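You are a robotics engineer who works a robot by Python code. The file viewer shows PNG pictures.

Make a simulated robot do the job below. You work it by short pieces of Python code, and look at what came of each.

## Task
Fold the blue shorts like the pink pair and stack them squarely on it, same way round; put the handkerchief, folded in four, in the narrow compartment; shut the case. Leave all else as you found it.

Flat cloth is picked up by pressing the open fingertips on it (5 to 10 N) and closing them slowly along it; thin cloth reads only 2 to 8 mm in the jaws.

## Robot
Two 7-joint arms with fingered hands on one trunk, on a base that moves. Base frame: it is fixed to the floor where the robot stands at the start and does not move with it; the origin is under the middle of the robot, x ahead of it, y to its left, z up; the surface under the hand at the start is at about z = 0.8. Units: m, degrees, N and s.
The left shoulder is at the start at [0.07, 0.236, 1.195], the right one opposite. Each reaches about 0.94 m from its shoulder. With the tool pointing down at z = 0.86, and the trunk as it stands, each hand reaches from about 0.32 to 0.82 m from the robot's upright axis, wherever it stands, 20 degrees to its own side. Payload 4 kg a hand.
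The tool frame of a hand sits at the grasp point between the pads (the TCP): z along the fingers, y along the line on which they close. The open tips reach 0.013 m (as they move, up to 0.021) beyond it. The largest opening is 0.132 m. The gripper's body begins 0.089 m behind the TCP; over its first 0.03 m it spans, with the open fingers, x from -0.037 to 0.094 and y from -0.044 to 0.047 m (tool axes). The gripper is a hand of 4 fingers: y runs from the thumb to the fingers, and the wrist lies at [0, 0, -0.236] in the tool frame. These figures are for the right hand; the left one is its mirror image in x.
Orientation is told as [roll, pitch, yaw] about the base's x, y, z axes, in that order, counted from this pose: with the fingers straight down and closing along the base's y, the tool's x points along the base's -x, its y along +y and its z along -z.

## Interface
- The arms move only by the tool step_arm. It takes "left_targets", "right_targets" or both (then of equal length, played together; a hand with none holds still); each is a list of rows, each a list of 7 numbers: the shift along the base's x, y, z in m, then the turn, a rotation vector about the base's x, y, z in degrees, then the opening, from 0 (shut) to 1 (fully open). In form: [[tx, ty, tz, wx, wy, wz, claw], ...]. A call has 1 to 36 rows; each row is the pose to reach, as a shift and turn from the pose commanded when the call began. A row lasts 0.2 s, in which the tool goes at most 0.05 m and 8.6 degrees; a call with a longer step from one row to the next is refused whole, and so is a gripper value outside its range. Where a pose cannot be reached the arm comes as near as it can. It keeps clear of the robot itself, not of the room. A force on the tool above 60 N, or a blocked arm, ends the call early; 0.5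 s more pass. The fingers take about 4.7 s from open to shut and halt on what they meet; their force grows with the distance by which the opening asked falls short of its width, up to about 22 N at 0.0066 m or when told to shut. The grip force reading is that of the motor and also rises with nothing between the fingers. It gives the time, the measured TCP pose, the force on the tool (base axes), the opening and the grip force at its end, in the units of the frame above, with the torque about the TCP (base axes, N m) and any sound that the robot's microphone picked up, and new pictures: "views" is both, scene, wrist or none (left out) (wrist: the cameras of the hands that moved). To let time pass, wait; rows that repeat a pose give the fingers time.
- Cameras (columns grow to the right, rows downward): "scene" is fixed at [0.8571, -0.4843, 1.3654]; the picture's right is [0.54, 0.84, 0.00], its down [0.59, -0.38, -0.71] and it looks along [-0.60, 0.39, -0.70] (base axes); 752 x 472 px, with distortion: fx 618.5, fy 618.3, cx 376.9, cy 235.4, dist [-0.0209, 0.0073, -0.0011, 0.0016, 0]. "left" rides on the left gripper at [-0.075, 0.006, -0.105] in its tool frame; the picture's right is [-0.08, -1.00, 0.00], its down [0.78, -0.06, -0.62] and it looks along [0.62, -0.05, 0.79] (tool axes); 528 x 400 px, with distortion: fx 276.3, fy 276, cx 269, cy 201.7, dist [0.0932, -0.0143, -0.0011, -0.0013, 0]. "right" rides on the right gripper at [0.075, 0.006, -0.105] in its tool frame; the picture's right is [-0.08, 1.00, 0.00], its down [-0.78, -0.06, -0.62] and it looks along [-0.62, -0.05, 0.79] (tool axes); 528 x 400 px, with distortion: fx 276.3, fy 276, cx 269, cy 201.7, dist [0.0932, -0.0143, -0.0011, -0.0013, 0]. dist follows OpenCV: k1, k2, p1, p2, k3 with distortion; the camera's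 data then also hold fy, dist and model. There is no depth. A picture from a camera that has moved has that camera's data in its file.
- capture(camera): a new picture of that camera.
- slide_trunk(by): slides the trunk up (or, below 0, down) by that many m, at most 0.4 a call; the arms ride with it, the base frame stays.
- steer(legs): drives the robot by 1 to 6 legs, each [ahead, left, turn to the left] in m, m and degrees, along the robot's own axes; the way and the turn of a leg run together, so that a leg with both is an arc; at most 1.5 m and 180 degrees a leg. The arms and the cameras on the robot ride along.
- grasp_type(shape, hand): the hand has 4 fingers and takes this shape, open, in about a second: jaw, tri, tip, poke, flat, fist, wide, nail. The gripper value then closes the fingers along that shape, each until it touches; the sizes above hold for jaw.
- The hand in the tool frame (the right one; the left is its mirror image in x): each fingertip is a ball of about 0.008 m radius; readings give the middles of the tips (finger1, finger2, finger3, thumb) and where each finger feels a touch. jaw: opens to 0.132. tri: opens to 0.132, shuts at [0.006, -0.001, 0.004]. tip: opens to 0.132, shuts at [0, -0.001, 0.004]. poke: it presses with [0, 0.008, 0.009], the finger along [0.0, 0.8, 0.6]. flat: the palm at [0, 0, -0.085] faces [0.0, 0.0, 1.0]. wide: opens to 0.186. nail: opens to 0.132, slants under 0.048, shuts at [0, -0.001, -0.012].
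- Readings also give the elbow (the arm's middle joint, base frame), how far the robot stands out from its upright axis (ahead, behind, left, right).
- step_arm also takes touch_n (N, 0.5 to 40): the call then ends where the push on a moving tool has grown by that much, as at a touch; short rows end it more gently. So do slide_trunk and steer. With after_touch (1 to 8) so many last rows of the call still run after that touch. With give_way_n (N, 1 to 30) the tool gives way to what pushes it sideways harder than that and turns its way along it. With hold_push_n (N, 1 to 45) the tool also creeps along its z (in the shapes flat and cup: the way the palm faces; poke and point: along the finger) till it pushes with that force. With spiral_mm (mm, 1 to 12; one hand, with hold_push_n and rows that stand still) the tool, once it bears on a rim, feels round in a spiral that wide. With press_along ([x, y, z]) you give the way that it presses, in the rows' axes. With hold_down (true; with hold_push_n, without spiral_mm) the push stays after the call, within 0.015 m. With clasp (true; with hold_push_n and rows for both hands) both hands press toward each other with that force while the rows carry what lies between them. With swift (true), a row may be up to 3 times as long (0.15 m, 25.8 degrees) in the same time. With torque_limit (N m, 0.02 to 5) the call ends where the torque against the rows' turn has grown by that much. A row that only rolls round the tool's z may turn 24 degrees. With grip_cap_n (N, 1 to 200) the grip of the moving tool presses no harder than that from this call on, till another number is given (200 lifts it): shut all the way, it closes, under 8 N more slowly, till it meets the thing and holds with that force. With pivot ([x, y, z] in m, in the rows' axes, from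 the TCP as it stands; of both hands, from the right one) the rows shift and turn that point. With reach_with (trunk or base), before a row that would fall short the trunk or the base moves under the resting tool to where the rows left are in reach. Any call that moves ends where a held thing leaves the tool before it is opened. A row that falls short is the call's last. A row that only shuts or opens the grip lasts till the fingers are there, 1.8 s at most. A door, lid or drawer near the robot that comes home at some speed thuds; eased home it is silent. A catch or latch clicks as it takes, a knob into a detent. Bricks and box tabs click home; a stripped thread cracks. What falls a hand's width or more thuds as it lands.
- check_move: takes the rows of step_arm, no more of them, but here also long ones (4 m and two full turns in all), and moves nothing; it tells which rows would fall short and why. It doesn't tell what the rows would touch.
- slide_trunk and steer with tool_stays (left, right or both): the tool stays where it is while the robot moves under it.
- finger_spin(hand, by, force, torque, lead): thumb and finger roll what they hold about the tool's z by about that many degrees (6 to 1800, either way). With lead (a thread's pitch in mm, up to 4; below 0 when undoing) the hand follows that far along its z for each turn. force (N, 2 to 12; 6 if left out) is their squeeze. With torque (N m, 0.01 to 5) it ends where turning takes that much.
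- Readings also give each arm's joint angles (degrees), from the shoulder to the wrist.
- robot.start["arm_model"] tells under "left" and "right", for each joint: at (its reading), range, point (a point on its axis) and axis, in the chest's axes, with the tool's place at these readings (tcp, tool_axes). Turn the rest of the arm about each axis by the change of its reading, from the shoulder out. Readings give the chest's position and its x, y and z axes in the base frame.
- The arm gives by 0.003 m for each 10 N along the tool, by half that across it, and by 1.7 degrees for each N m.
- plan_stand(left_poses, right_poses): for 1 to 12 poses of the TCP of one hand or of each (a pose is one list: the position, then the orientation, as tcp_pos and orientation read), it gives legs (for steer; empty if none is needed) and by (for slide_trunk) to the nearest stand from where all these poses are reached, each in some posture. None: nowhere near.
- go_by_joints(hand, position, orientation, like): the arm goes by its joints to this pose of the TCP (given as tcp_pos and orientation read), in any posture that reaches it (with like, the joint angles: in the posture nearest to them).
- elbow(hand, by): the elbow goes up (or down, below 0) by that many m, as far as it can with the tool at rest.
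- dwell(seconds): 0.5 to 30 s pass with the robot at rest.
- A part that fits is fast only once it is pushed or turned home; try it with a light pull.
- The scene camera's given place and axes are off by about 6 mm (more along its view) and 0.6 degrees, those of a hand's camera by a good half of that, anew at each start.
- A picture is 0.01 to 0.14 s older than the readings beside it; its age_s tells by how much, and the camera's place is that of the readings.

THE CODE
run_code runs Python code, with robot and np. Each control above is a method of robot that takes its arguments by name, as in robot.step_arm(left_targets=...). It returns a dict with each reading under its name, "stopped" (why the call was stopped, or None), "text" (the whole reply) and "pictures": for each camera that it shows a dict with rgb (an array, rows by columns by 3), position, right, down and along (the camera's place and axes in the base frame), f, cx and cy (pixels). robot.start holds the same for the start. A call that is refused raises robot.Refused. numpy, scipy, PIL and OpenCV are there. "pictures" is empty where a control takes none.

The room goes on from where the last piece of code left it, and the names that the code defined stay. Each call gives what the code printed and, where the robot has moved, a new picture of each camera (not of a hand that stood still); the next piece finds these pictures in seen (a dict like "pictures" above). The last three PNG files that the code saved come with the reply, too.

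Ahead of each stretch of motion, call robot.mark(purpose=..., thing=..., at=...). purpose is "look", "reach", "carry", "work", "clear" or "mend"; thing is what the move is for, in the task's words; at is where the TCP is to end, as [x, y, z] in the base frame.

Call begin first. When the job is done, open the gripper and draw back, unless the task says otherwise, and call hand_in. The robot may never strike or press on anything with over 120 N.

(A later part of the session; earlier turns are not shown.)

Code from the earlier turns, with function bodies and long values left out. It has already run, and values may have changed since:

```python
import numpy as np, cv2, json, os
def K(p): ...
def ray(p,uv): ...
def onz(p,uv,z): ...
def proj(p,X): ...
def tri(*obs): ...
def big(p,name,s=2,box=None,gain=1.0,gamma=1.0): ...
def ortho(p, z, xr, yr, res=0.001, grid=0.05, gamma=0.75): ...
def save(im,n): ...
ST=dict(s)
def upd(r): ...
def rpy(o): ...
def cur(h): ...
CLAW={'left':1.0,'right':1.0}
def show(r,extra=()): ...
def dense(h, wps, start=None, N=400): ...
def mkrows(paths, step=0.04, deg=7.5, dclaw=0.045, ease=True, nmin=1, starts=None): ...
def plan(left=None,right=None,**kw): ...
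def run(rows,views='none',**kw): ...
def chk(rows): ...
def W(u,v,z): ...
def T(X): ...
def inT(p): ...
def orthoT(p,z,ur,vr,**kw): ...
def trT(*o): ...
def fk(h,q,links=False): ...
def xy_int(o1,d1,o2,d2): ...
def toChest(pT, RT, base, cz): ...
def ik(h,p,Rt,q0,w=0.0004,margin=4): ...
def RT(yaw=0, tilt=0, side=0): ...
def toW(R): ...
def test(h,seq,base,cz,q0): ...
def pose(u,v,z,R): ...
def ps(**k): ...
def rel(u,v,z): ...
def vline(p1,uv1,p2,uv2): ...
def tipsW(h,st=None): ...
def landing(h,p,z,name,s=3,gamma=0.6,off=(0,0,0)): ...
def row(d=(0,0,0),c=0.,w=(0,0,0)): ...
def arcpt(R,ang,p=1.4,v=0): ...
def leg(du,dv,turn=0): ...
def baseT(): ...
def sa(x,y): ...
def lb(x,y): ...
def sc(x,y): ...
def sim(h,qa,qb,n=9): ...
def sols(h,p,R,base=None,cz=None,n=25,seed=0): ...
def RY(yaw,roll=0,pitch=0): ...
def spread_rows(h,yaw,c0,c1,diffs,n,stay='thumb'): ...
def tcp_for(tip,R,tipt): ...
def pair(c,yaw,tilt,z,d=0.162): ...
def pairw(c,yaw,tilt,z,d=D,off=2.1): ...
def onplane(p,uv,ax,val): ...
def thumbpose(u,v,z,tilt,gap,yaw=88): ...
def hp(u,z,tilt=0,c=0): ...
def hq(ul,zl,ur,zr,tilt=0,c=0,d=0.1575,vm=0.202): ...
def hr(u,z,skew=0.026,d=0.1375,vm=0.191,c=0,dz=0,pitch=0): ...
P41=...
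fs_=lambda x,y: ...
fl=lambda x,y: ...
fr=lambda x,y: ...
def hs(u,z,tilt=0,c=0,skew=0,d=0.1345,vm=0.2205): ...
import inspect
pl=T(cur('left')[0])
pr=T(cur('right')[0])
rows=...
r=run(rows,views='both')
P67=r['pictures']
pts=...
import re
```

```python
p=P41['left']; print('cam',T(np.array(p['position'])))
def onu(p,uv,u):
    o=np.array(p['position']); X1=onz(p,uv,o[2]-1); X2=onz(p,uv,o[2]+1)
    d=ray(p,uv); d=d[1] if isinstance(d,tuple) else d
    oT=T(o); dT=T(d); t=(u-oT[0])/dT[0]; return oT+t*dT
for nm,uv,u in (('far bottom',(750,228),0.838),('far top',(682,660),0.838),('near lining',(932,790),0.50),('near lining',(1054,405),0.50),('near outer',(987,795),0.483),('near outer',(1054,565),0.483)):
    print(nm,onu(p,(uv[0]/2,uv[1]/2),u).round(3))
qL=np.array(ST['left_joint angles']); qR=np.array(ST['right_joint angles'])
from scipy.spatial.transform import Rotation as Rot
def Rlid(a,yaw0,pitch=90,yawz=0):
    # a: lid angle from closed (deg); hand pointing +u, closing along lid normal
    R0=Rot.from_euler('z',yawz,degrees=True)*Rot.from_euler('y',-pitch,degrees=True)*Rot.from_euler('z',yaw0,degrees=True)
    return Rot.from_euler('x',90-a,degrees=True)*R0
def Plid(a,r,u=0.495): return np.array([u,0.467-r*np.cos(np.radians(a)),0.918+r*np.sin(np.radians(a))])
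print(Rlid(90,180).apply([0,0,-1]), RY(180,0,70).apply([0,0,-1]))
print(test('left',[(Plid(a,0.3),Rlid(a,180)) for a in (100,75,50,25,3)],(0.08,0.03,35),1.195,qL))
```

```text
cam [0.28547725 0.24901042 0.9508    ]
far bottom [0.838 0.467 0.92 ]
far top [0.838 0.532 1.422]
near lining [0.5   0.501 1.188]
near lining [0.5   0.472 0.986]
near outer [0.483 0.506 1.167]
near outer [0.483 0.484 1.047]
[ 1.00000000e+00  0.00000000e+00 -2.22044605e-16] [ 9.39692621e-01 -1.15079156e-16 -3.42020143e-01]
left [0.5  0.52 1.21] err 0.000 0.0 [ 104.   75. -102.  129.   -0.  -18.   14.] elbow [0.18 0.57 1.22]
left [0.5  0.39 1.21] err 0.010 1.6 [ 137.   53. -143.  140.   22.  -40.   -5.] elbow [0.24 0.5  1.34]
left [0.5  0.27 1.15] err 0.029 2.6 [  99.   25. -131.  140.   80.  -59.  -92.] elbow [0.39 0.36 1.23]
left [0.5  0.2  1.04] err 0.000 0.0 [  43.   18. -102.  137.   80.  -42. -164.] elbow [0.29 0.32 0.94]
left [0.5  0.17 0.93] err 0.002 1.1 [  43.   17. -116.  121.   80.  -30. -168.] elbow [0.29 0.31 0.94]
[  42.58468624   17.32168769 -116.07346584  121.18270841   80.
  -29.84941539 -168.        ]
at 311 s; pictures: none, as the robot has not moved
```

```python
import io,contextlib
def quiet(h,seq,base,cz,q0):
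    s=io.StringIO()
    with contextlib.redirect_stdout(s): q=test(h,seq,base,cz,q0)
    L=s.getvalue().strip().split('\n')
    e=[(float(re.search(r'err (\S+) (\S+)',l).group(1)),float(re.search(r'err (\S+) (\S+)',l).group(2))) for l in L]
    return max(x[0] for x in e),max(x[1] for x in e),L
place=[((0.62,0.33,1.07),RY(70,-15)),((0.77,0.374,1.0),RY(90,-30)),((0.76,0.374,0.94),RY(90,-30)),((0.68,0.374,0.88),RY(90,-25)),((0.60,0.374,0.83),RY(90,-12))]
def Rl2(a,yaw0,lean):
    # lean>0: fingers point +u and toward the hinge
    return Rot.from_euler('x',90-a,degrees=True)*Rot.from_euler('y',-(90-lean),degrees=True)*Rot.from_euler('z',yaw0,degrees=True)
for base in [(0.08,0.03,35),(0.04,0.03,30),(0.0,0.05,35),(0.0,0.05,28),(-0.04,0.07,35),(-0.08,0.08,35)]:
    a=quiet('right',place,base,1.195,qR); print(base,'place',a[:2],a[2][1][-75:])
    for r_ in (0.35,0.45):
      for lean in (0,30):
        for y0 in (180,0):
            b=quiet('left',[(Plid(x,r_),Rl2(x,y0,lean)) for x in (98,80,60,40,20,2)],base,1.195,qL)
            if b[0]<0.003: print('    lid r',r_,'lean',lean,'yaw',y0,b[:2])
```

```text
(0.08, 0.03, 35) place (0.0, 0.0) 0 0.0 [ 116.   -8. -143.   54.  -61.   24.    8.] elbow [ 0.38 -0.16  1.33]
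(0.04, 0.03, 30) place (0.003, 1.4) 3 1.4 [ 103.  -19. -143.   21.  -67.   28.  -12.] elbow [ 0.39 -0.1   1.24]
(0.0, 0.05, 35) place (0.0, 0.0) 0 0.0 [ 102.  -11. -143.   20.  -67.   28.  -16.] elbow [ 0.4  -0.15  1.24]
    lid r 0.35 lean 0 yaw 180 (0.002, 0.5)
    lid r 0.35 lean 0 yaw 0 (0.0, 0.0)
(0.0, 0.05, 28) place (0.009, 3.8) 9 3.8 [ 101.  -18. -143.   18.  -63.   28.  -15.] elbow [ 0.39 -0.11  1.23]
    lid r 0.35 lean 0 yaw 180 (0.0, 0.0)
    lid r 0.35 lean 0 yaw 0 (0.001, 0.7)
(-0.04, 0.07, 35) place (0.004, 1.7) 4 1.7 [ 101.   -7. -143.   17.  -64.   27.  -20.] elbow [ 0.41 -0.17  1.24]
    lid r 0.35 lean 0 yaw 0 (0.0, 0.0)
    lid r 0.45 lean 0 yaw 180 (0.001, 0.3)
    lid r 0.45 lean 0 yaw 0 (0.001, 0.3)
(-0.08, 0.08, 35) place (0.011, 4.6) 1 4.6 [ 100.   -4. -143.   16.  -60.   27.  -21.] elbow [ 0.41 -0.19  1.23]
    lid r 0.35 lean 0 yaw 180 (0.0, 0.0)
    lid r 0.35 lean 0 yaw 0 (0.0, 0.0)
at 311 s; pictures: none, as the robot has not moved
```

```python
B0=baseT(); print(B0); B1=(0.01,0.05,35)
def ride(p,Rm,Ba,Bb):
    d=Rot.from_euler('z',Bb[2]-Ba[2],degrees=True); q=d.apply(np.array([p[0]-Ba[0],p[1]-Ba[1],0]))
    return np.array([q[0]+Bb[0],q[1]+Bb[1],p[2]]), d*Rm
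parkF=((0.28,0.60,1.15),Rot.from_euler('y',-50,degrees=True)*Rot.from_euler('z',180,degrees=True))
pk=ride(*parkF,B1,B0); print(pk[0])
q=test('left',[((0.33,0.40,0.97),RY(172,0,15)),pk],B0,1.195,qL)
for r_ in (0.33,0.38):
    test('left',[parkF,((0.40,0.51,0.918+r_),Rl2(98,180,10))]+[(Plid(x,r_),Rl2(x,180,0)) for x in (98,80,60,40,20,2)],B1,1.195,q); print()
lift=ride((0.60,0.33,1.08),RY(35,0),B1,B0); print(lift[0])
q=test('right',[((0.389,0.2275,0.816),RY(-2)),((0.389,0.2275,0.95),RY(-2)),lift],B0,1.195,qR)
test('right',[((0.60,0.33,1.08),RY(35,0))]+place,B1,1.195,q)
```

```text
[-0.2    0.076 12.3  ]
[0.26133361 0.47920132 1.15      ]
left [0.33 0.4  0.97] err 0.000 0.0 [ 116.   41. -114.  104.  -68.    8.   42.] elbow [0.32 0.45 1.31]
left [0.26 0.48 1.15] err 0.000 0.0 [ 130.   84. -101.  124.  -62.   12.   16.] elbow [0.12 0.58 1.23]
left [0.28 0.6  1.15] err 0.000 0.0 [ 130.   84. -101.  124.  -62.   12.   16.] elbow [0.12 0.58 1.23]
left [0.4  0.51 1.25] err 0.000 0.0 [ 121.   75. -100.  132.  -26.  -13.   30.] elbow [0.17 0.57 1.25]
left [0.5  0.51 1.24] err 0.000 0.0 [ 108.   61. -102.  121.   -3.  -23.   18.] elbow [0.25 0.53 1.25]
left [0.5  0.41 1.24] err 0.000 0.0 [ 111.   52. -103.  130.   -6.  -41.    7.] elbow [0.29 0.49 1.28]
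left [0.5 0.3 1.2] err 0.000 0.0 [ 112.   35. -108.  135.   -2.  -62.  -10.] elbow [0.35 0.41 1.3 ]
left [0.5  0.21 1.13] err 0.000 0.0 [ 122.    7. -123.  133.   -4.  -81.   -4.] elbow [0.37 0.25 1.37]
left [0.5  0.16 1.03] err 0.000 0.0 [ 112.  -12. -129.  124.  -11.  -93.  -12.] elbow [0.38 0.14 1.31]
left [0.5  0.14 0.93] err 0.000 0.0 [  90.  -19. -128.  109.  -59. -101.    7.] elbow [0.39 0.1  1.18]

left [0.28 0.6  1.15] err 0.000 0.0 [ 130.   84. -101.  124.  -62.   12.   16.] elbow [0.12 0.58 1.23]
left [0.4  0.51 1.3 ] err 0.000 0.0 [125.  73. -95. 128. -33.  -9.  36.] elbow [0.18 0.56 1.27]
left [0.5  0.52 1.29] err 0.000 0.0 [113.  61. -99. 118. -11. -20.  25.] elbow [0.25 0.52 1.27]
left [0.5  0.4  1.29] err 0.000 0.0 [118.  50. -99. 129. -18. -39.  19.] elbow [0.29 0.48 1.31]
left [0.5  0.28 1.25] err 0.000 0.0 [121.  28. -99. 134. -35. -60.  24.] elbow [0.34 0.38 1.35]
left [0.5  0.18 1.16] err 0.000 0.0 [ 94.  10. -89. 131. -42. -84.  -6.] elbow [0.41 0.27 1.22]
left [0.5  0.11 1.05] err 0.000 0.0 [  94.   -9. -108.  120.  -46.  -96.   -5.] elbow [0.4  0.15 1.21]
left [0.5  0.09 0.93] err 0.005 1.0 [  75.  -19. -116.  102.  -80. -108.    9.] elbow [0.37 0.1  1.1 ]

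[0.45235116 0.1066261  1.08      ]
right [0.39 0.23 0.82] err 0.000 0.0 [  97.   -6. -122.   58.  -65.   23.   82.] elbow [ 0.41 -0.17  1.22]
right [0.39 0.23 0.95] err 0.000 0.0 [ 110.   -5. -118.   61.  -74.   32.   80.] elbow [ 0.39 -0.18  1.3 ]
right [0.45 0.11 1.08] err 0.000 0.0 [ 125.    2. -132.   58.  -77.   51.   48.] elbow [ 0.36 -0.22  1.38]
right [0.6  0.33 1.08] err 0.000 0.0 [ 125.    2. -132.   58.  -77.   51.   48.] elbow [ 0.36 -0.22  1.38]
right [0.62 0.33 1.07] err 0.000 0.0 [ 130.   -3. -140.   66.  -69.   43.   24.] elbow [ 0.35 -0.2   1.4 ]
right [0.77 0.37 1.  ] err 0.000 0.0 [ 107.   -7. -143.   34.  -64.   26.   -8.] elbow [ 0.4  -0.17  1.28]
right [0.76 0.37 0.94] err 0.000 0.0 [ 104.   -5. -140.   40.  -61.   18.   -3.] elbow [ 0.41 -0.18  1.26]
right [0.68 0.37 0.88] err 0.000 0.0 [ 105.   -2. -134.   58.  -61.   11.    8.] elbow [ 0.41 -0.2   1.26]
right [0.6  0.37 0.83] err 0.000 0.0 [ 101.   -0. -129.   62.  -61.   16.   10.] elbow [ 0.41 -0.21  1.24]
at 311 s; pictures: none, as the robot has not moved
```

```python
robot.mark(purpose='reach',thing='handkerchief',at=list(W(0.389,0.2275,0.835)))
rows=plan(left=[(W(0.335,0.39,0.95),toW(RY(174,0,10)),0.36),(W(0.295,0.44,1.05),toW(RY(166,0,28)),0.38),(W(*pk[0]),toW(pk[1]),0.40)],
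          right=[(W(0.37,0.155,0.868),toW(RY(-5)),0.35),(W(0.385,0.21,0.862),toW(RY(-3)),0.35),(W(0.389,0.2275,0.838),toW(RY(-2)),0.35)],step=0.035,deg=7)
t=robot.check_move(**rows)['text']; print(len(rows['left_targets']),t[:200])
if t.startswith('every'):
    r=run(rows,views='both'); show(r); P68=r['pictures']
    big(P68['scene'],'a.png',9,box=(505,60,670,175),gamma=0.65); landing('right',P68['right'],0.81,'b.png',s=2); big(P68['left'],'c.png',2,gamma=0.6)
```

```text
11 every row is in reach
left fingertips at the last pose, as now bent (base frame): [[0.156, 0.491, 1.129], [0.171, 0.487, 1.146], [0.185, 0.484, 1.164], [0.183, 0.548, 1.148]]
right fingertips at the l
t 313.6 stopped: None
left tcp_pos=[0.1737, 0.5184, 1.1495] orientation=[-0.1, 50.0, 167.3] force=[0.4, 0.1, -0.2] finger_gap=0.0519 grasp_force=0.1 joint angles=[134.6, 84.6, -104.4, 125.5, -61.6, 11.7, 16.3] elbow=[-0.318, 0.622, 1.2348]
right tcp_pos=[0.3441, 0.2922, 0.8372] orientation=[-0.2, 0.0, 7.6] force=[-0.9, 0.4, 0.7] finger_gap=0.0447 grasp_force=0.1 joint angles=[102.0, -5.7, -125.1, 63.0, -61.8, 26.4, 86.4] elbow=[0.2359, 0.035, 1.25]
base [-0.21, 0.0403, 22.3] chest [-0.2062, 0.0449, 1.1962]
left joints allow a turn about the tool's z of [180.0, -150.0]
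right joints allow a turn about the tool's z of [100.0, -270.0]
at 314 s; pictures: scene, right, left, a.png, b.png, c.png
```

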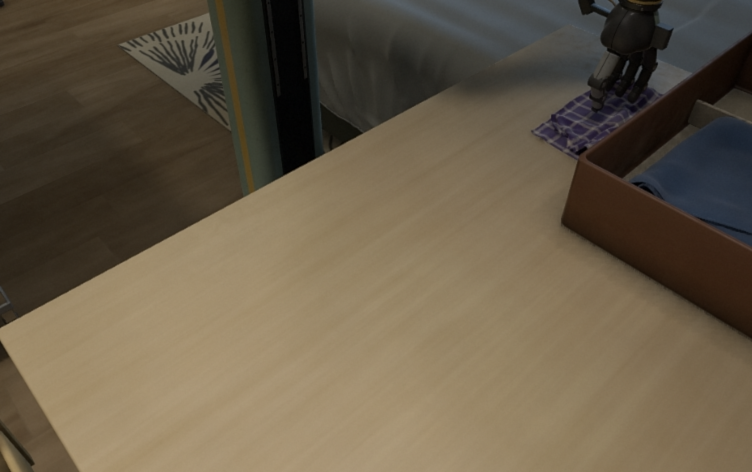

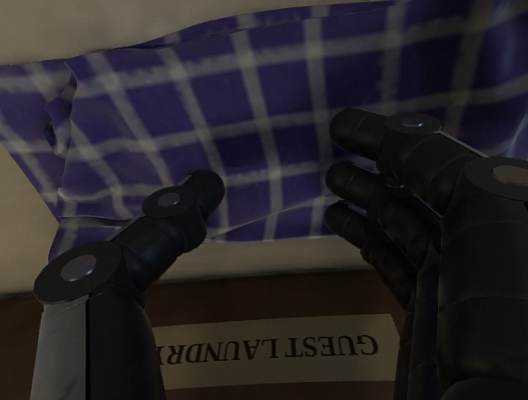

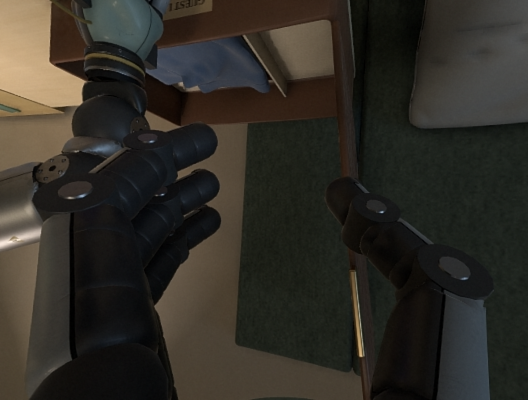

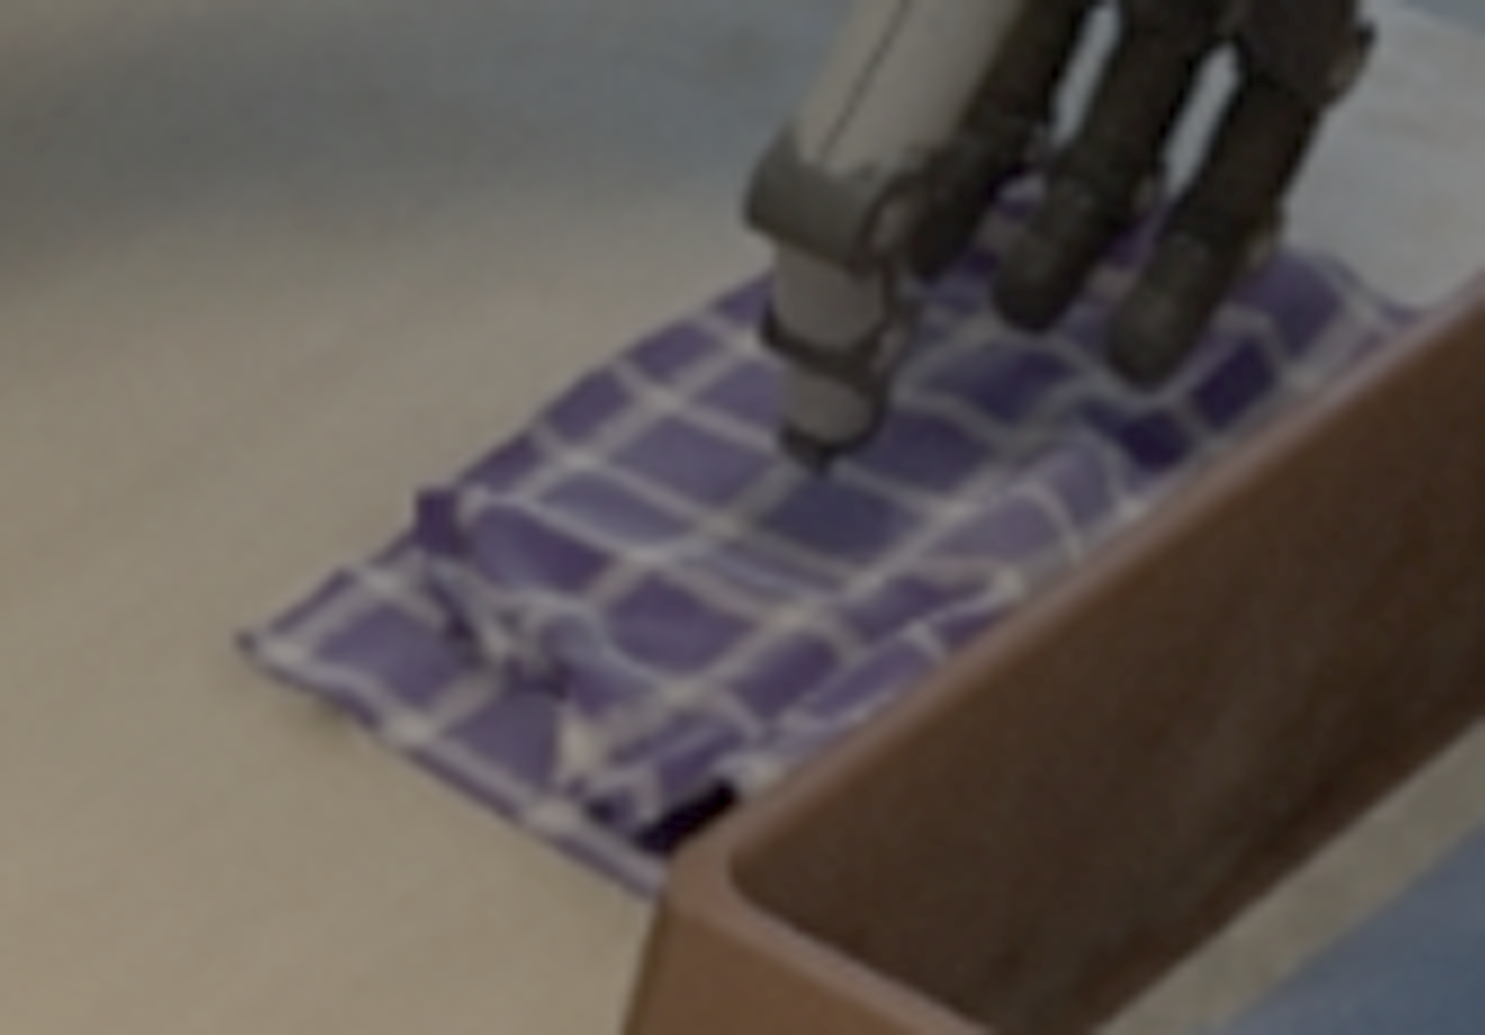

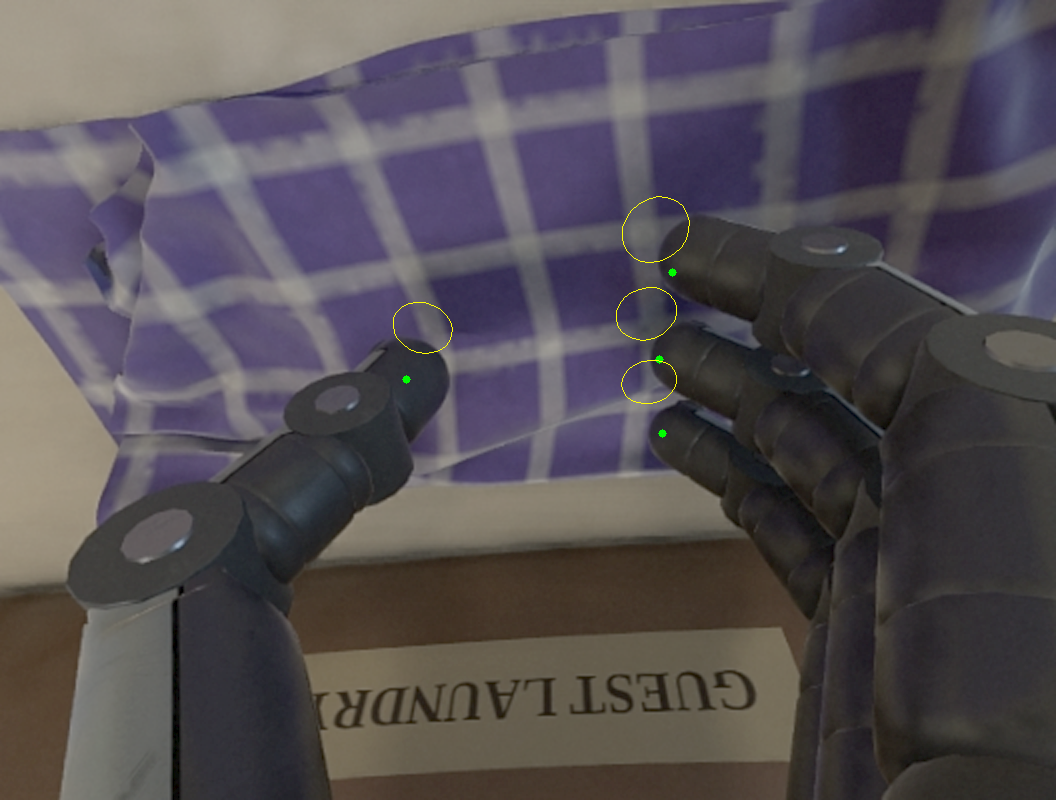

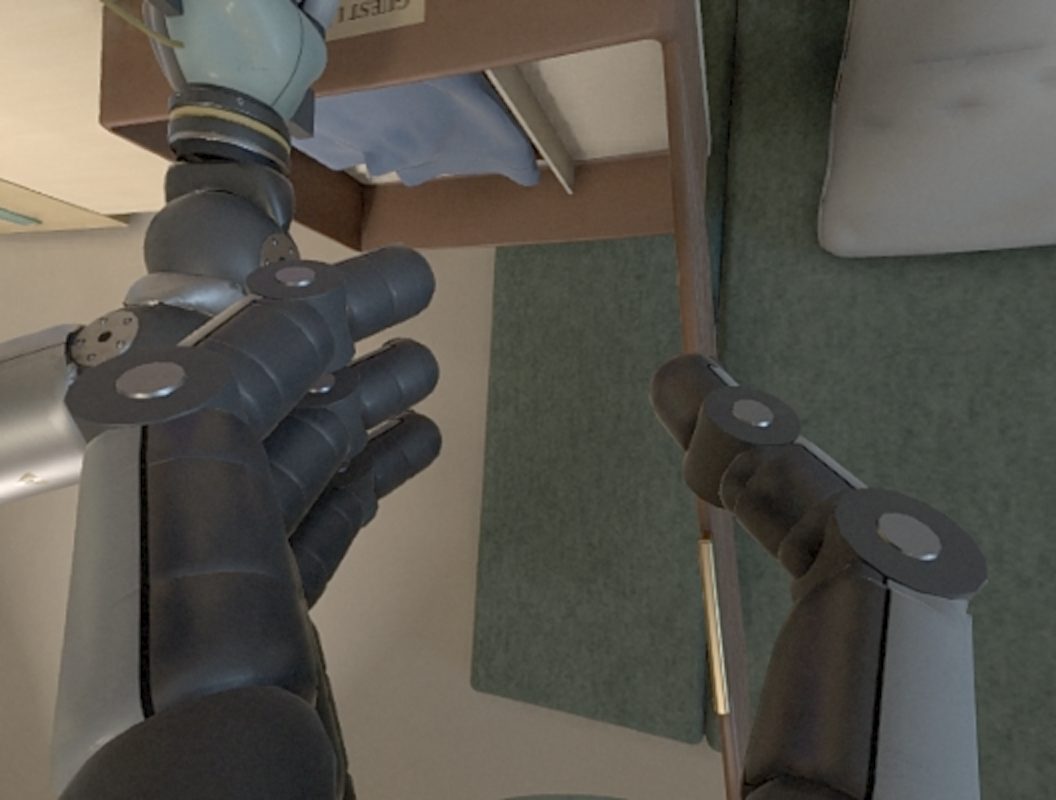

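```python
save(orthoT(P68['right'],0.808,(0.29,0.49),(0.07,0.38),res=0.00025,gamma=0.5),'a.png')
big(P68['left'],'b.png',6,box=(320,230,400,400),gamma=0.6)
```

```text
at 314 s; pictures: a.png, b.png
```

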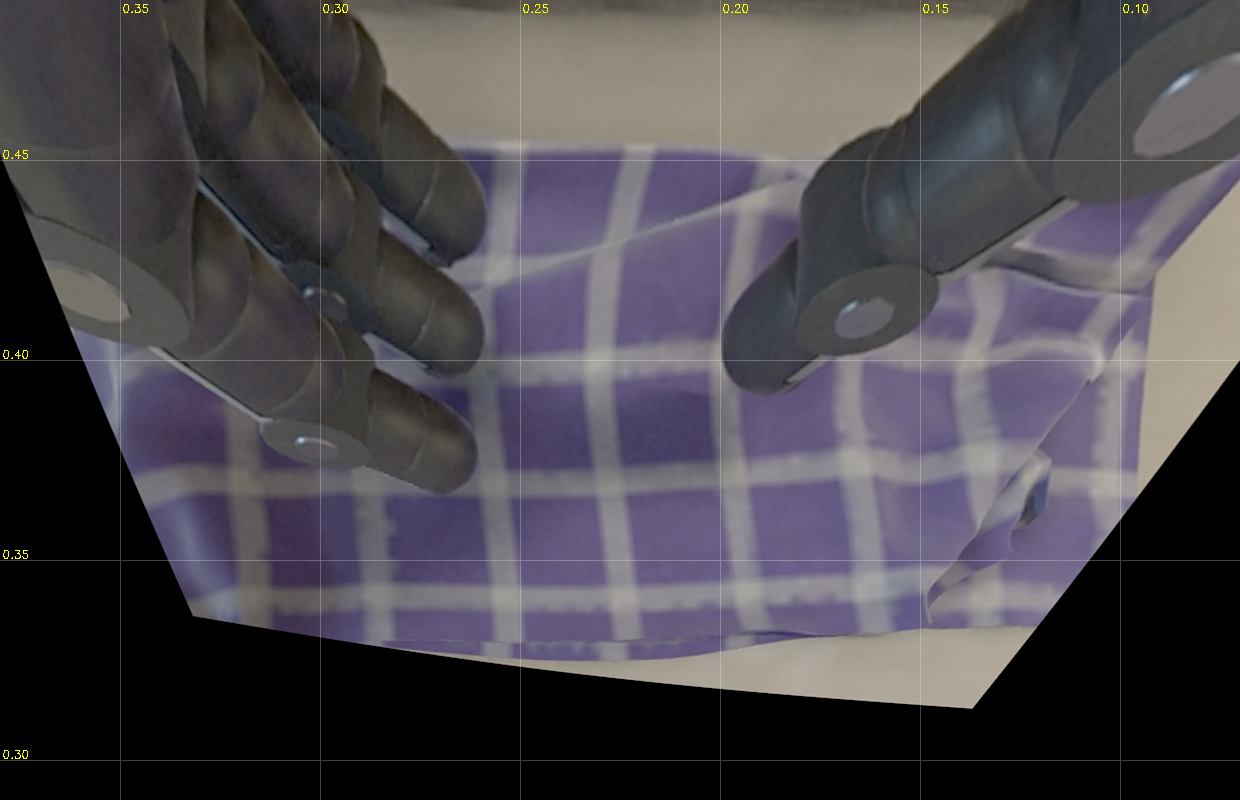

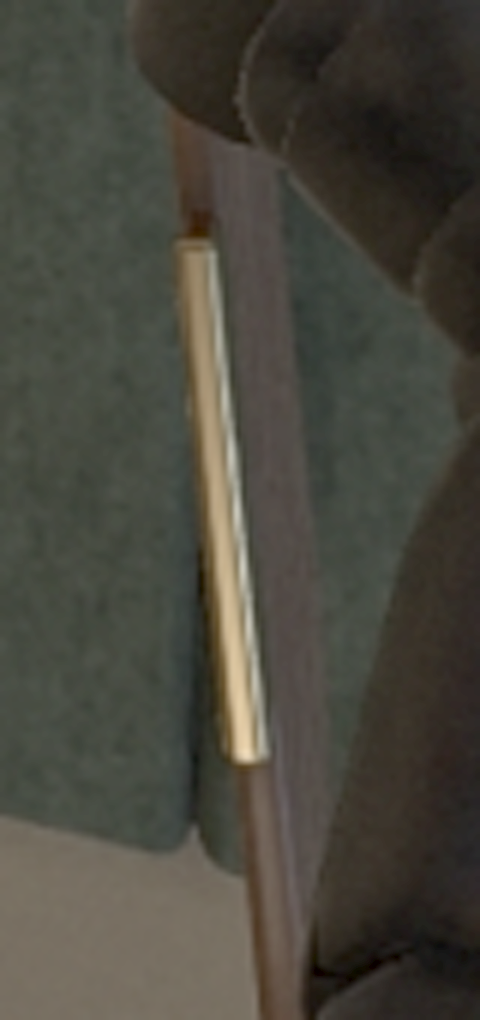

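```python
robot.mark(purpose='reach',thing='handkerchief',at=list(W(0.388,0.2275,0.817)))
r=run(plan(right=[(W(0.388,0.2275,0.823),None,0.35)],step=0.01))
r=robot.step_arm(right_targets=[row((0,0,-0.003),0.35)]*5,hold_push_n=7,grip_cap_n=16,views='none'); upd(r); show(r)
cl=[0.315,0.28,0.245,0.21,0.175,0.14,0.105,0,0,0,0,0]
r=robot.step_arm(right_targets=[row((0,0,0),c) for c in cl],hold_push_n=7,views='both'); upd(r); CLAW['right']=0.0; show(r); print(r['right_fingertips'])
P69=r['pictures']; big(P69['right'],'b.png',2,gamma=0.55); big(P69['scene'],'a.png',9,box=(505,50,670,175),gamma=0.65)
```

```text
t 316.2 stopped: None
left tcp_pos=[0.1729, 0.518, 1.1493] orientation=[-0.1, 50.0, 167.4] force=[0.2, 0.0, -0.5] finger_gap=0.0519 grasp_force=0.2 joint angles=[134.6, 84.6, -104.4, 125.5, -61.6, 11.6, 16.3] elbow=[-0.318, 0.622, 1.2348]
right tcp_pos=[0.3429, 0.2916, 0.8169] orientation=[0.0, -0.2, 7.7] force=[-2.6, -0.2, 10.0] finger_gap=0.0452 grasp_force=0.1 joint angles=[99.7, -5.8, -125.6, 62.2, -60.7, 24.7, 86.2] elbow=[0.238, 0.0359, 1.2361]
base [-0.21, 0.0403, 22.3] chest [-0.2069, 0.0445, 1.1962]
left_mean force [0.18, 0.2, -0.33]
right_mean force [-1.02, 0.27, 5.03]
right joints allow a turn about the tool's z of [100.0, -270.0]
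t 320.7 stopped: None
left tcp_pos=[0.1731, 0.5179, 1.1494] orientation=[-0.1, 50.0, 167.4] force=[0.3, 0.3, -0.2] finger_gap=0.0519 grasp_force=0.1 joint angles=[134.6, 84.6, -104.4, 125.5, -61.6, 11.6, 16.3] elbow=[-0.318, 0.622, 1.2348]
right tcp_pos=[0.3432, 0.291, 0.8157] orientation=[0.0, -0.2, 7.6] force=[-0.8, 0.0, 7.5] finger_gap=0.0042 grasp_force=16.8 joint angles=[99.5, -5.8, -125.5, 62.0, -60.8, 24.6, 86.1] elbow=[0.2381, 0.0358, 1.2352]
base [-0.21, 0.0403, 22.3] chest [-0.2069, 0.0444, 1.1961]
left_mean force [0.29, 0.17, -0.28]
right_mean force [-1.0, 0.95, 6.82]
right joints allow a turn about the tool's z of [100.0, -270.0]
[[0.0231, 0.0012, 0.0018], [-0.0004, 0.0105, 0.0041], [-0.0228, 0.0032, 0.0025], [-0.0005, -0.0044, 0.0015]]
at 321 s; pictures: scene, right, b.png, a.png
```

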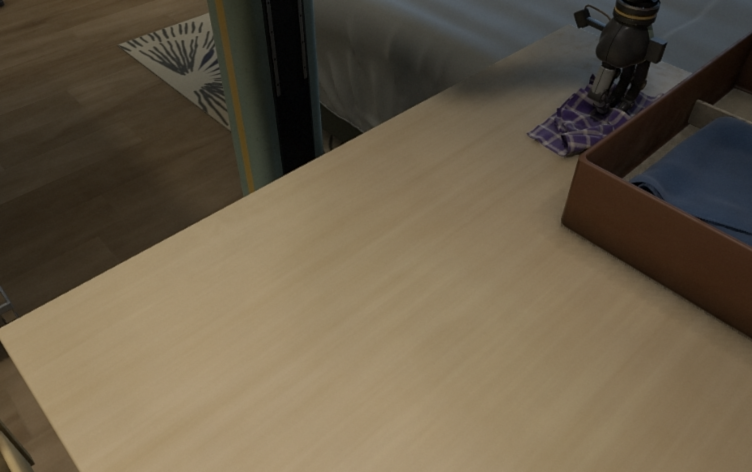

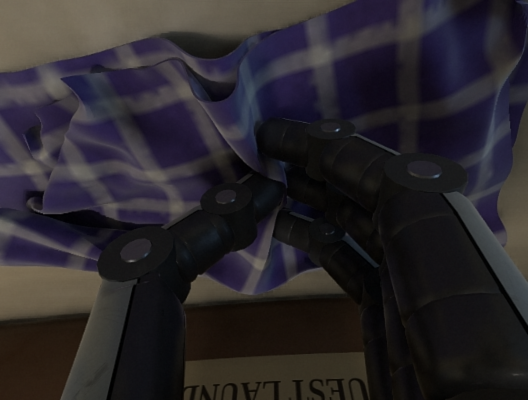

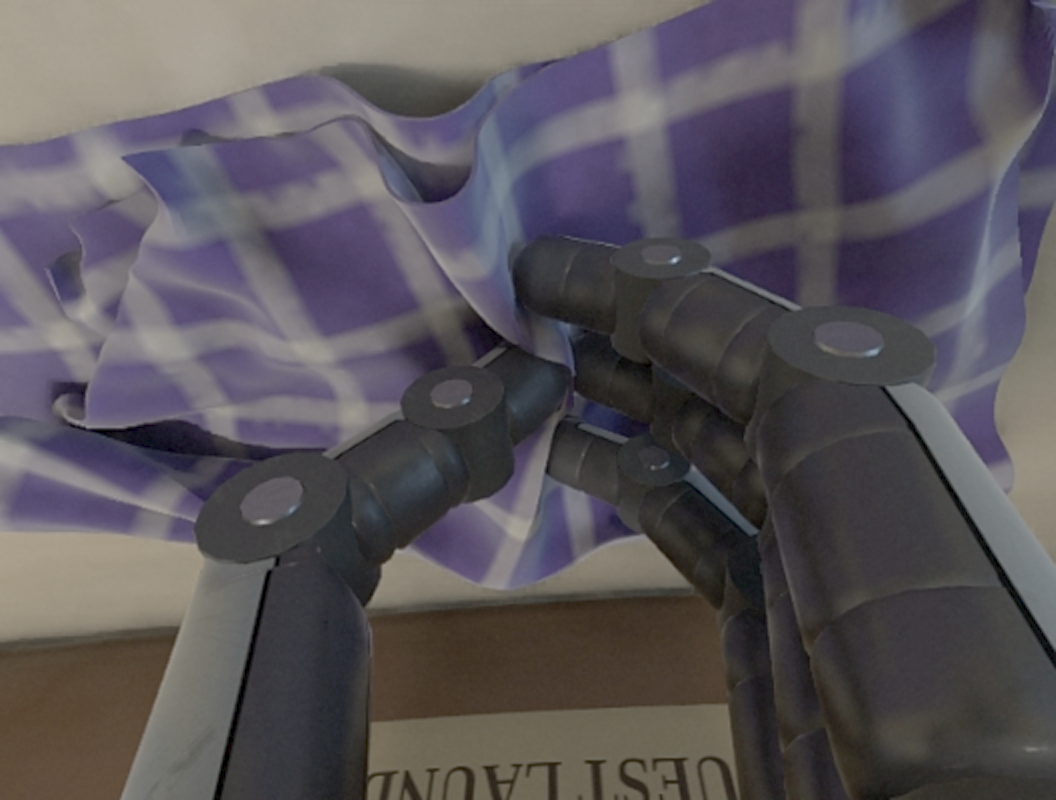

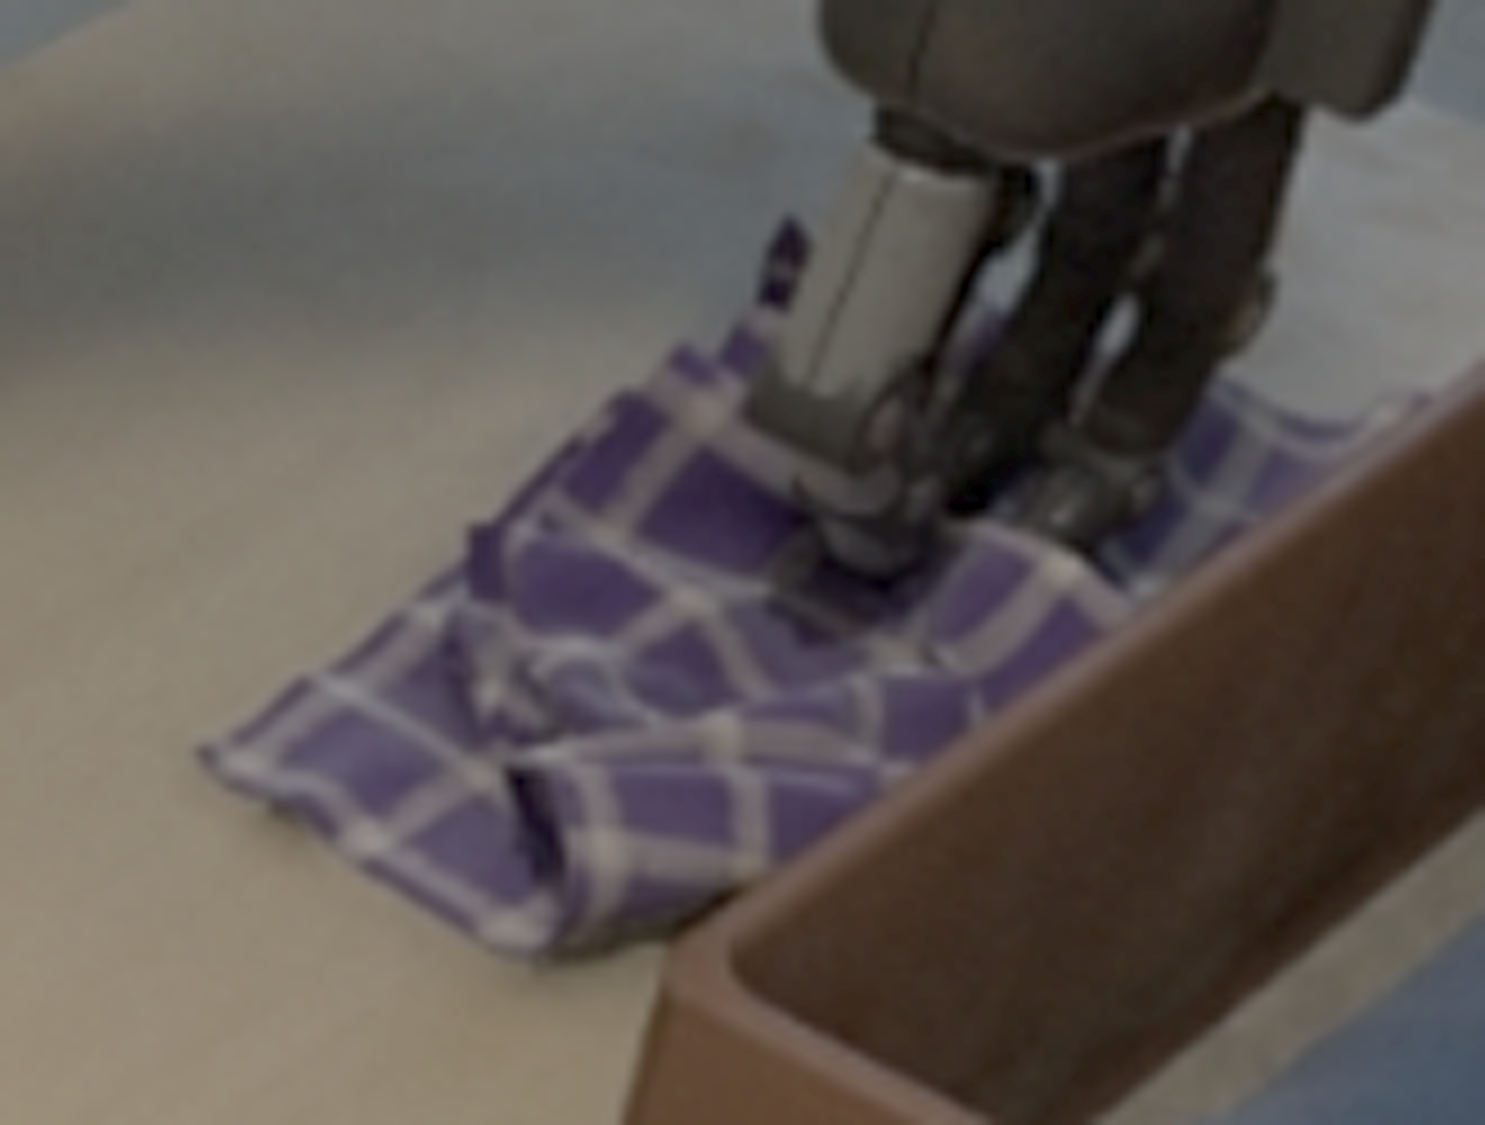

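```python
robot.mark(purpose='work',thing='handkerchief',at=list(W(0.388,0.2275,0.855)))
r=run(plan(right=[(W(0.388,0.2275,0.855),None,0)],step=0.008),views='both'); show(r); print(r['right_fingertips'])
P70=r['pictures']; big(P70['right'],'b.png',2,gamma=0.55); big(P70['scene'],'a.png',9,box=(505,50,670,175),gamma=0.65)
```

```text
t 322.4 stopped: None
left tcp_pos=[0.1734, 0.5182, 1.1492] orientation=[0.0, 50.0, 167.4] force=[0.1, 0.3, -0.2] finger_gap=0.0519 grasp_force=0.1 joint angles=[134.6, 84.6, -104.4, 125.6, -61.6, 11.7, 16.4] elbow=[-0.318, 0.622, 1.2348]
right tcp_pos=[0.342, 0.2911, 0.8521] orientation=[-0.1, -0.1, 7.6] force=[-0.5, 0.4, 0.4] finger_gap=0.0009 grasp_force=15.6 joint angles=[103.2, -4.7, -123.2, 64.3, -63.7, 26.1, 86.1] elbow=[0.2379, 0.03, 1.258]
base [-0.21, 0.0404, 22.3] chest [-0.2062, 0.045, 1.1961]
right joints allow a turn about the tool's z of [100.0, -280.0]
[[0.0231, 0.0, 0.0015], [0.0002, 0.0121, 0.0057], [-0.0227, 0.0007, 0.0004], [-0.0001, -0.0032, 0.0002]]
at 323 s; pictures: scene, right, b.png, a.png
```

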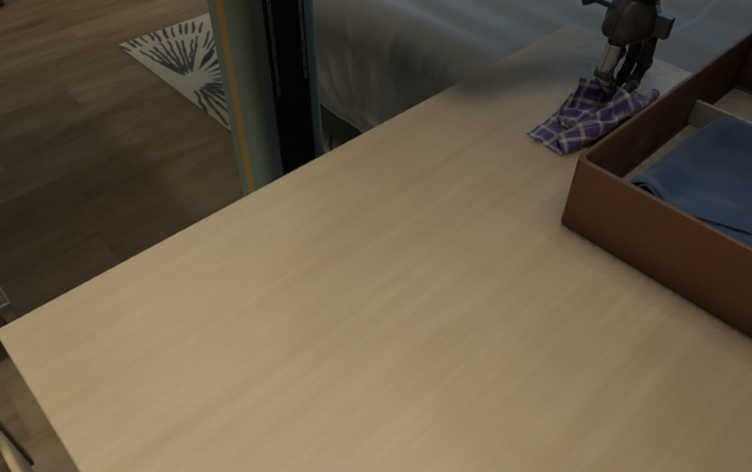

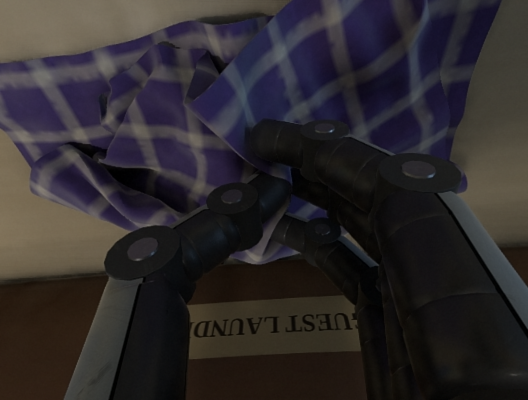

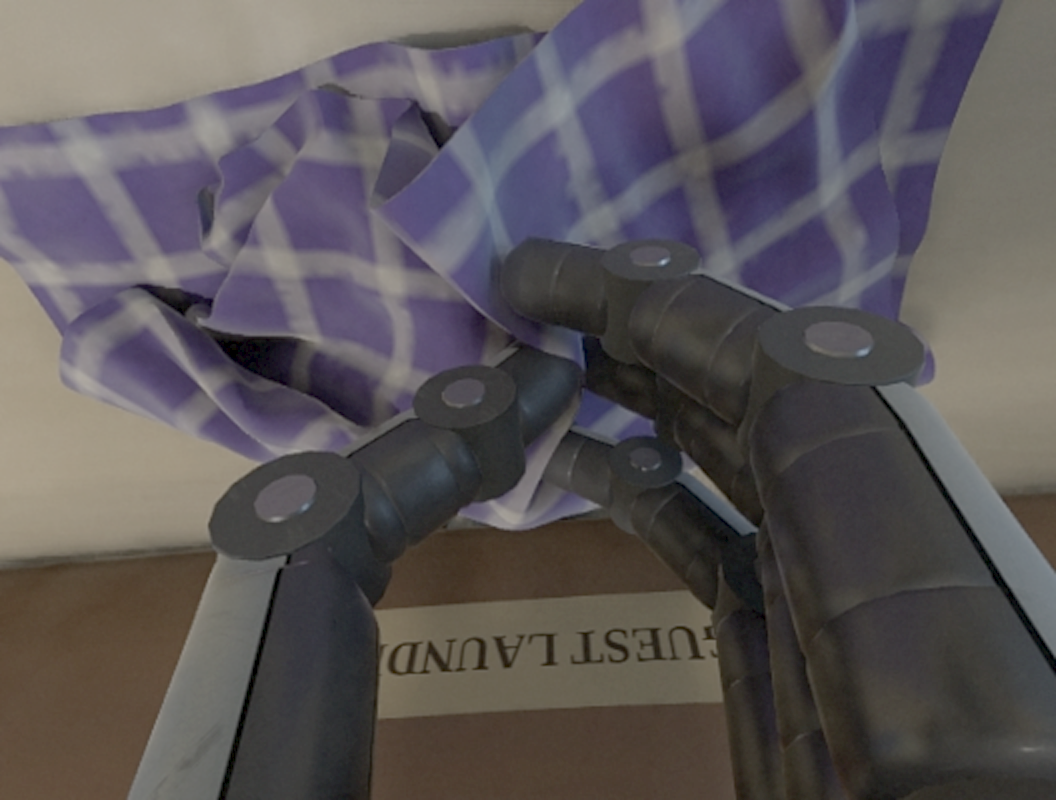

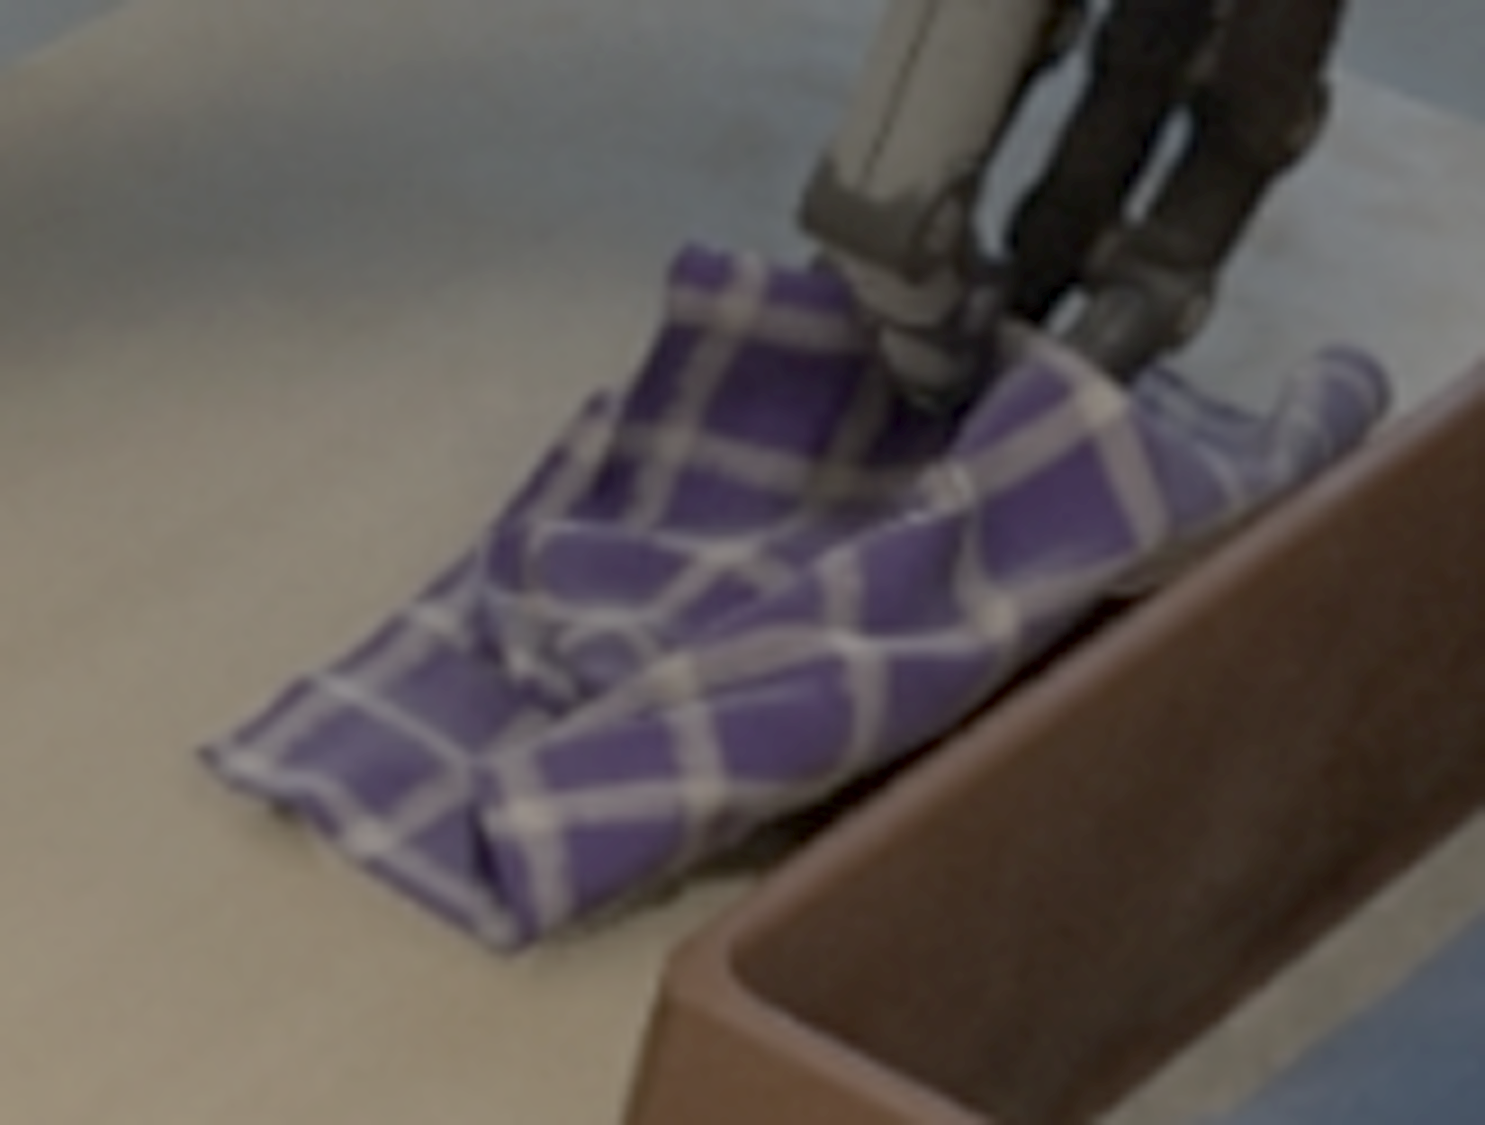

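```python
robot.mark(purpose='mend',thing='handkerchief',at=list(W(0.392,0.2275,0.816)))
r=run(plan(right=[(W(0.394,0.229,0.835),None,0),(W(0.392,0.229,0.819),toW(RY(-2,2.5)),0)],step=0.009),views='wrist'); show(r)
big(r['pictures']['right'],'c.png',2,gamma=0.55)
r=robot.step_arm(right_targets=[row((0,0,-0.002),0)]*3,hold_push_n=4,views='none'); upd(r); show(r); print(r['right_torque'])
cl=[0.1,0.14,0.18,0.22,0.26,0.30,0.34,0.38,0.42,0.42]
r=robot.step_arm(right_targets=[row((0,0,-0.0005),c) for c in cl],views='both'); upd(r); CLAW['right']=0.42; show(r); print(r['right_torque'],r['right_fingertips'])
P71=r['pictures']; big(P71['right'],'b.png',2,gamma=0.55); big(P71['scene'],'a.png',9,box=(505,50,670,175),gamma=0.65)
```

```text
t 324.1 stopped: None
left tcp_pos=[0.1733, 0.5182, 1.1492] orientation=[0.0, 50.0, 167.4] force=[-0.1, 0.4, -0.1] finger_gap=0.0519 grasp_force=0.1 joint angles=[134.6, 84.7, -104.4, 125.6, -61.6, 11.7, 16.4] elbow=[-0.318, 0.622, 1.2348]
right tcp_pos=[0.3463, 0.2939, 0.8193] orientation=[2.7, -0.2, 8.1] force=[-0.5, 0.4, 0.7] finger_gap=0.0003 grasp_force=16.0 joint angles=[99.4, -3.0, -123.1, 64.2, -59.8, 22.5, 85.4] elbow=[0.2459, 0.0219, 1.2358]
base [-0.21, 0.0403, 22.3] chest [-0.2062, 0.0449, 1.1962]
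right joints allow a turn about the tool's z of [100.0, -270.0]
t 324.9 stopped: None
left tcp_pos=[0.173, 0.518, 1.1494] orientation=[-0.1, 50.0, 167.4] force=[0.0, 0.4, -0.3] finger_gap=0.0519 grasp_force=0.1 joint angles=[134.6, 84.6, -104.4, 125.6, -61.6, 11.6, 16.3] elbow=[-0.318, 0.622, 1.2348]
right tcp_pos=[0.3466, 0.294, 0.8169] orientation=[2.8, -0.3, 8.1] force=[-0.5, 0.0, 4.8] finger_gap=0.0004 grasp_force=16.1 joint angles=[99.1, -3.0, -123.2, 63.9, -59.6, 22.3, 85.3] elbow=[0.246, 0.022, 1.2341]
base [-0.21, 0.0403, 22.3] chest [-0.2068, 0.0446, 1.1963]
left_mean force [0.05, 0.42, -0.24]
right_mean force [-0.63, 0.11, 4.16]
right joints allow a turn about the tool's z of [100.0, -270.0]
[-0.07, -0.13, -0.01]
t 329.0 stopped: None
left tcp_pos=[0.1733, 0.5176, 1.1494] orientation=[-0.1, 50.0, 167.4] force=[0.0, 0.6, -0.3] finger_gap=0.0519 grasp_force=0.0 joint angles=[134.6, 84.6, -104.4, 125.5, -61.6, 11.6, 16.4] elbow=[-0.318, 0.622, 1.2348]
right tcp_pos=[0.3476, 0.2929, 0.8175] orientation=[2.3, -0.1, 8.0] force=[-0.4, -0.7, 5.2] finger_gap=0.0477 grasp_force=7.8 joint angles=[99.0, -3.5, -123.5, 63.0, -60.1, 23.1, 84.8] elbow=[0.2452, 0.025, 1.233]
base [-0.21, 0.0403, 22.3] chest [-0.2068, 0.0444, 1.1962]
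left_mean force [0.01, 0.52, -0.37]
right_mean force [-0.94, 1.67, 6.73]
right joints allow a turn about the tool's z of [100.0, -270.0]
[-0.29, -0.14, 0.0] [[0.0233, 0.0319, 0.0045], [0.0003, 0.0302, 0.0048], [-0.0233, 0.0306, 0.0054], [-0.001, -0.0336, 0.0025]]
at 329 s; pictures: scene, right, c.png, b.png, a.png
```

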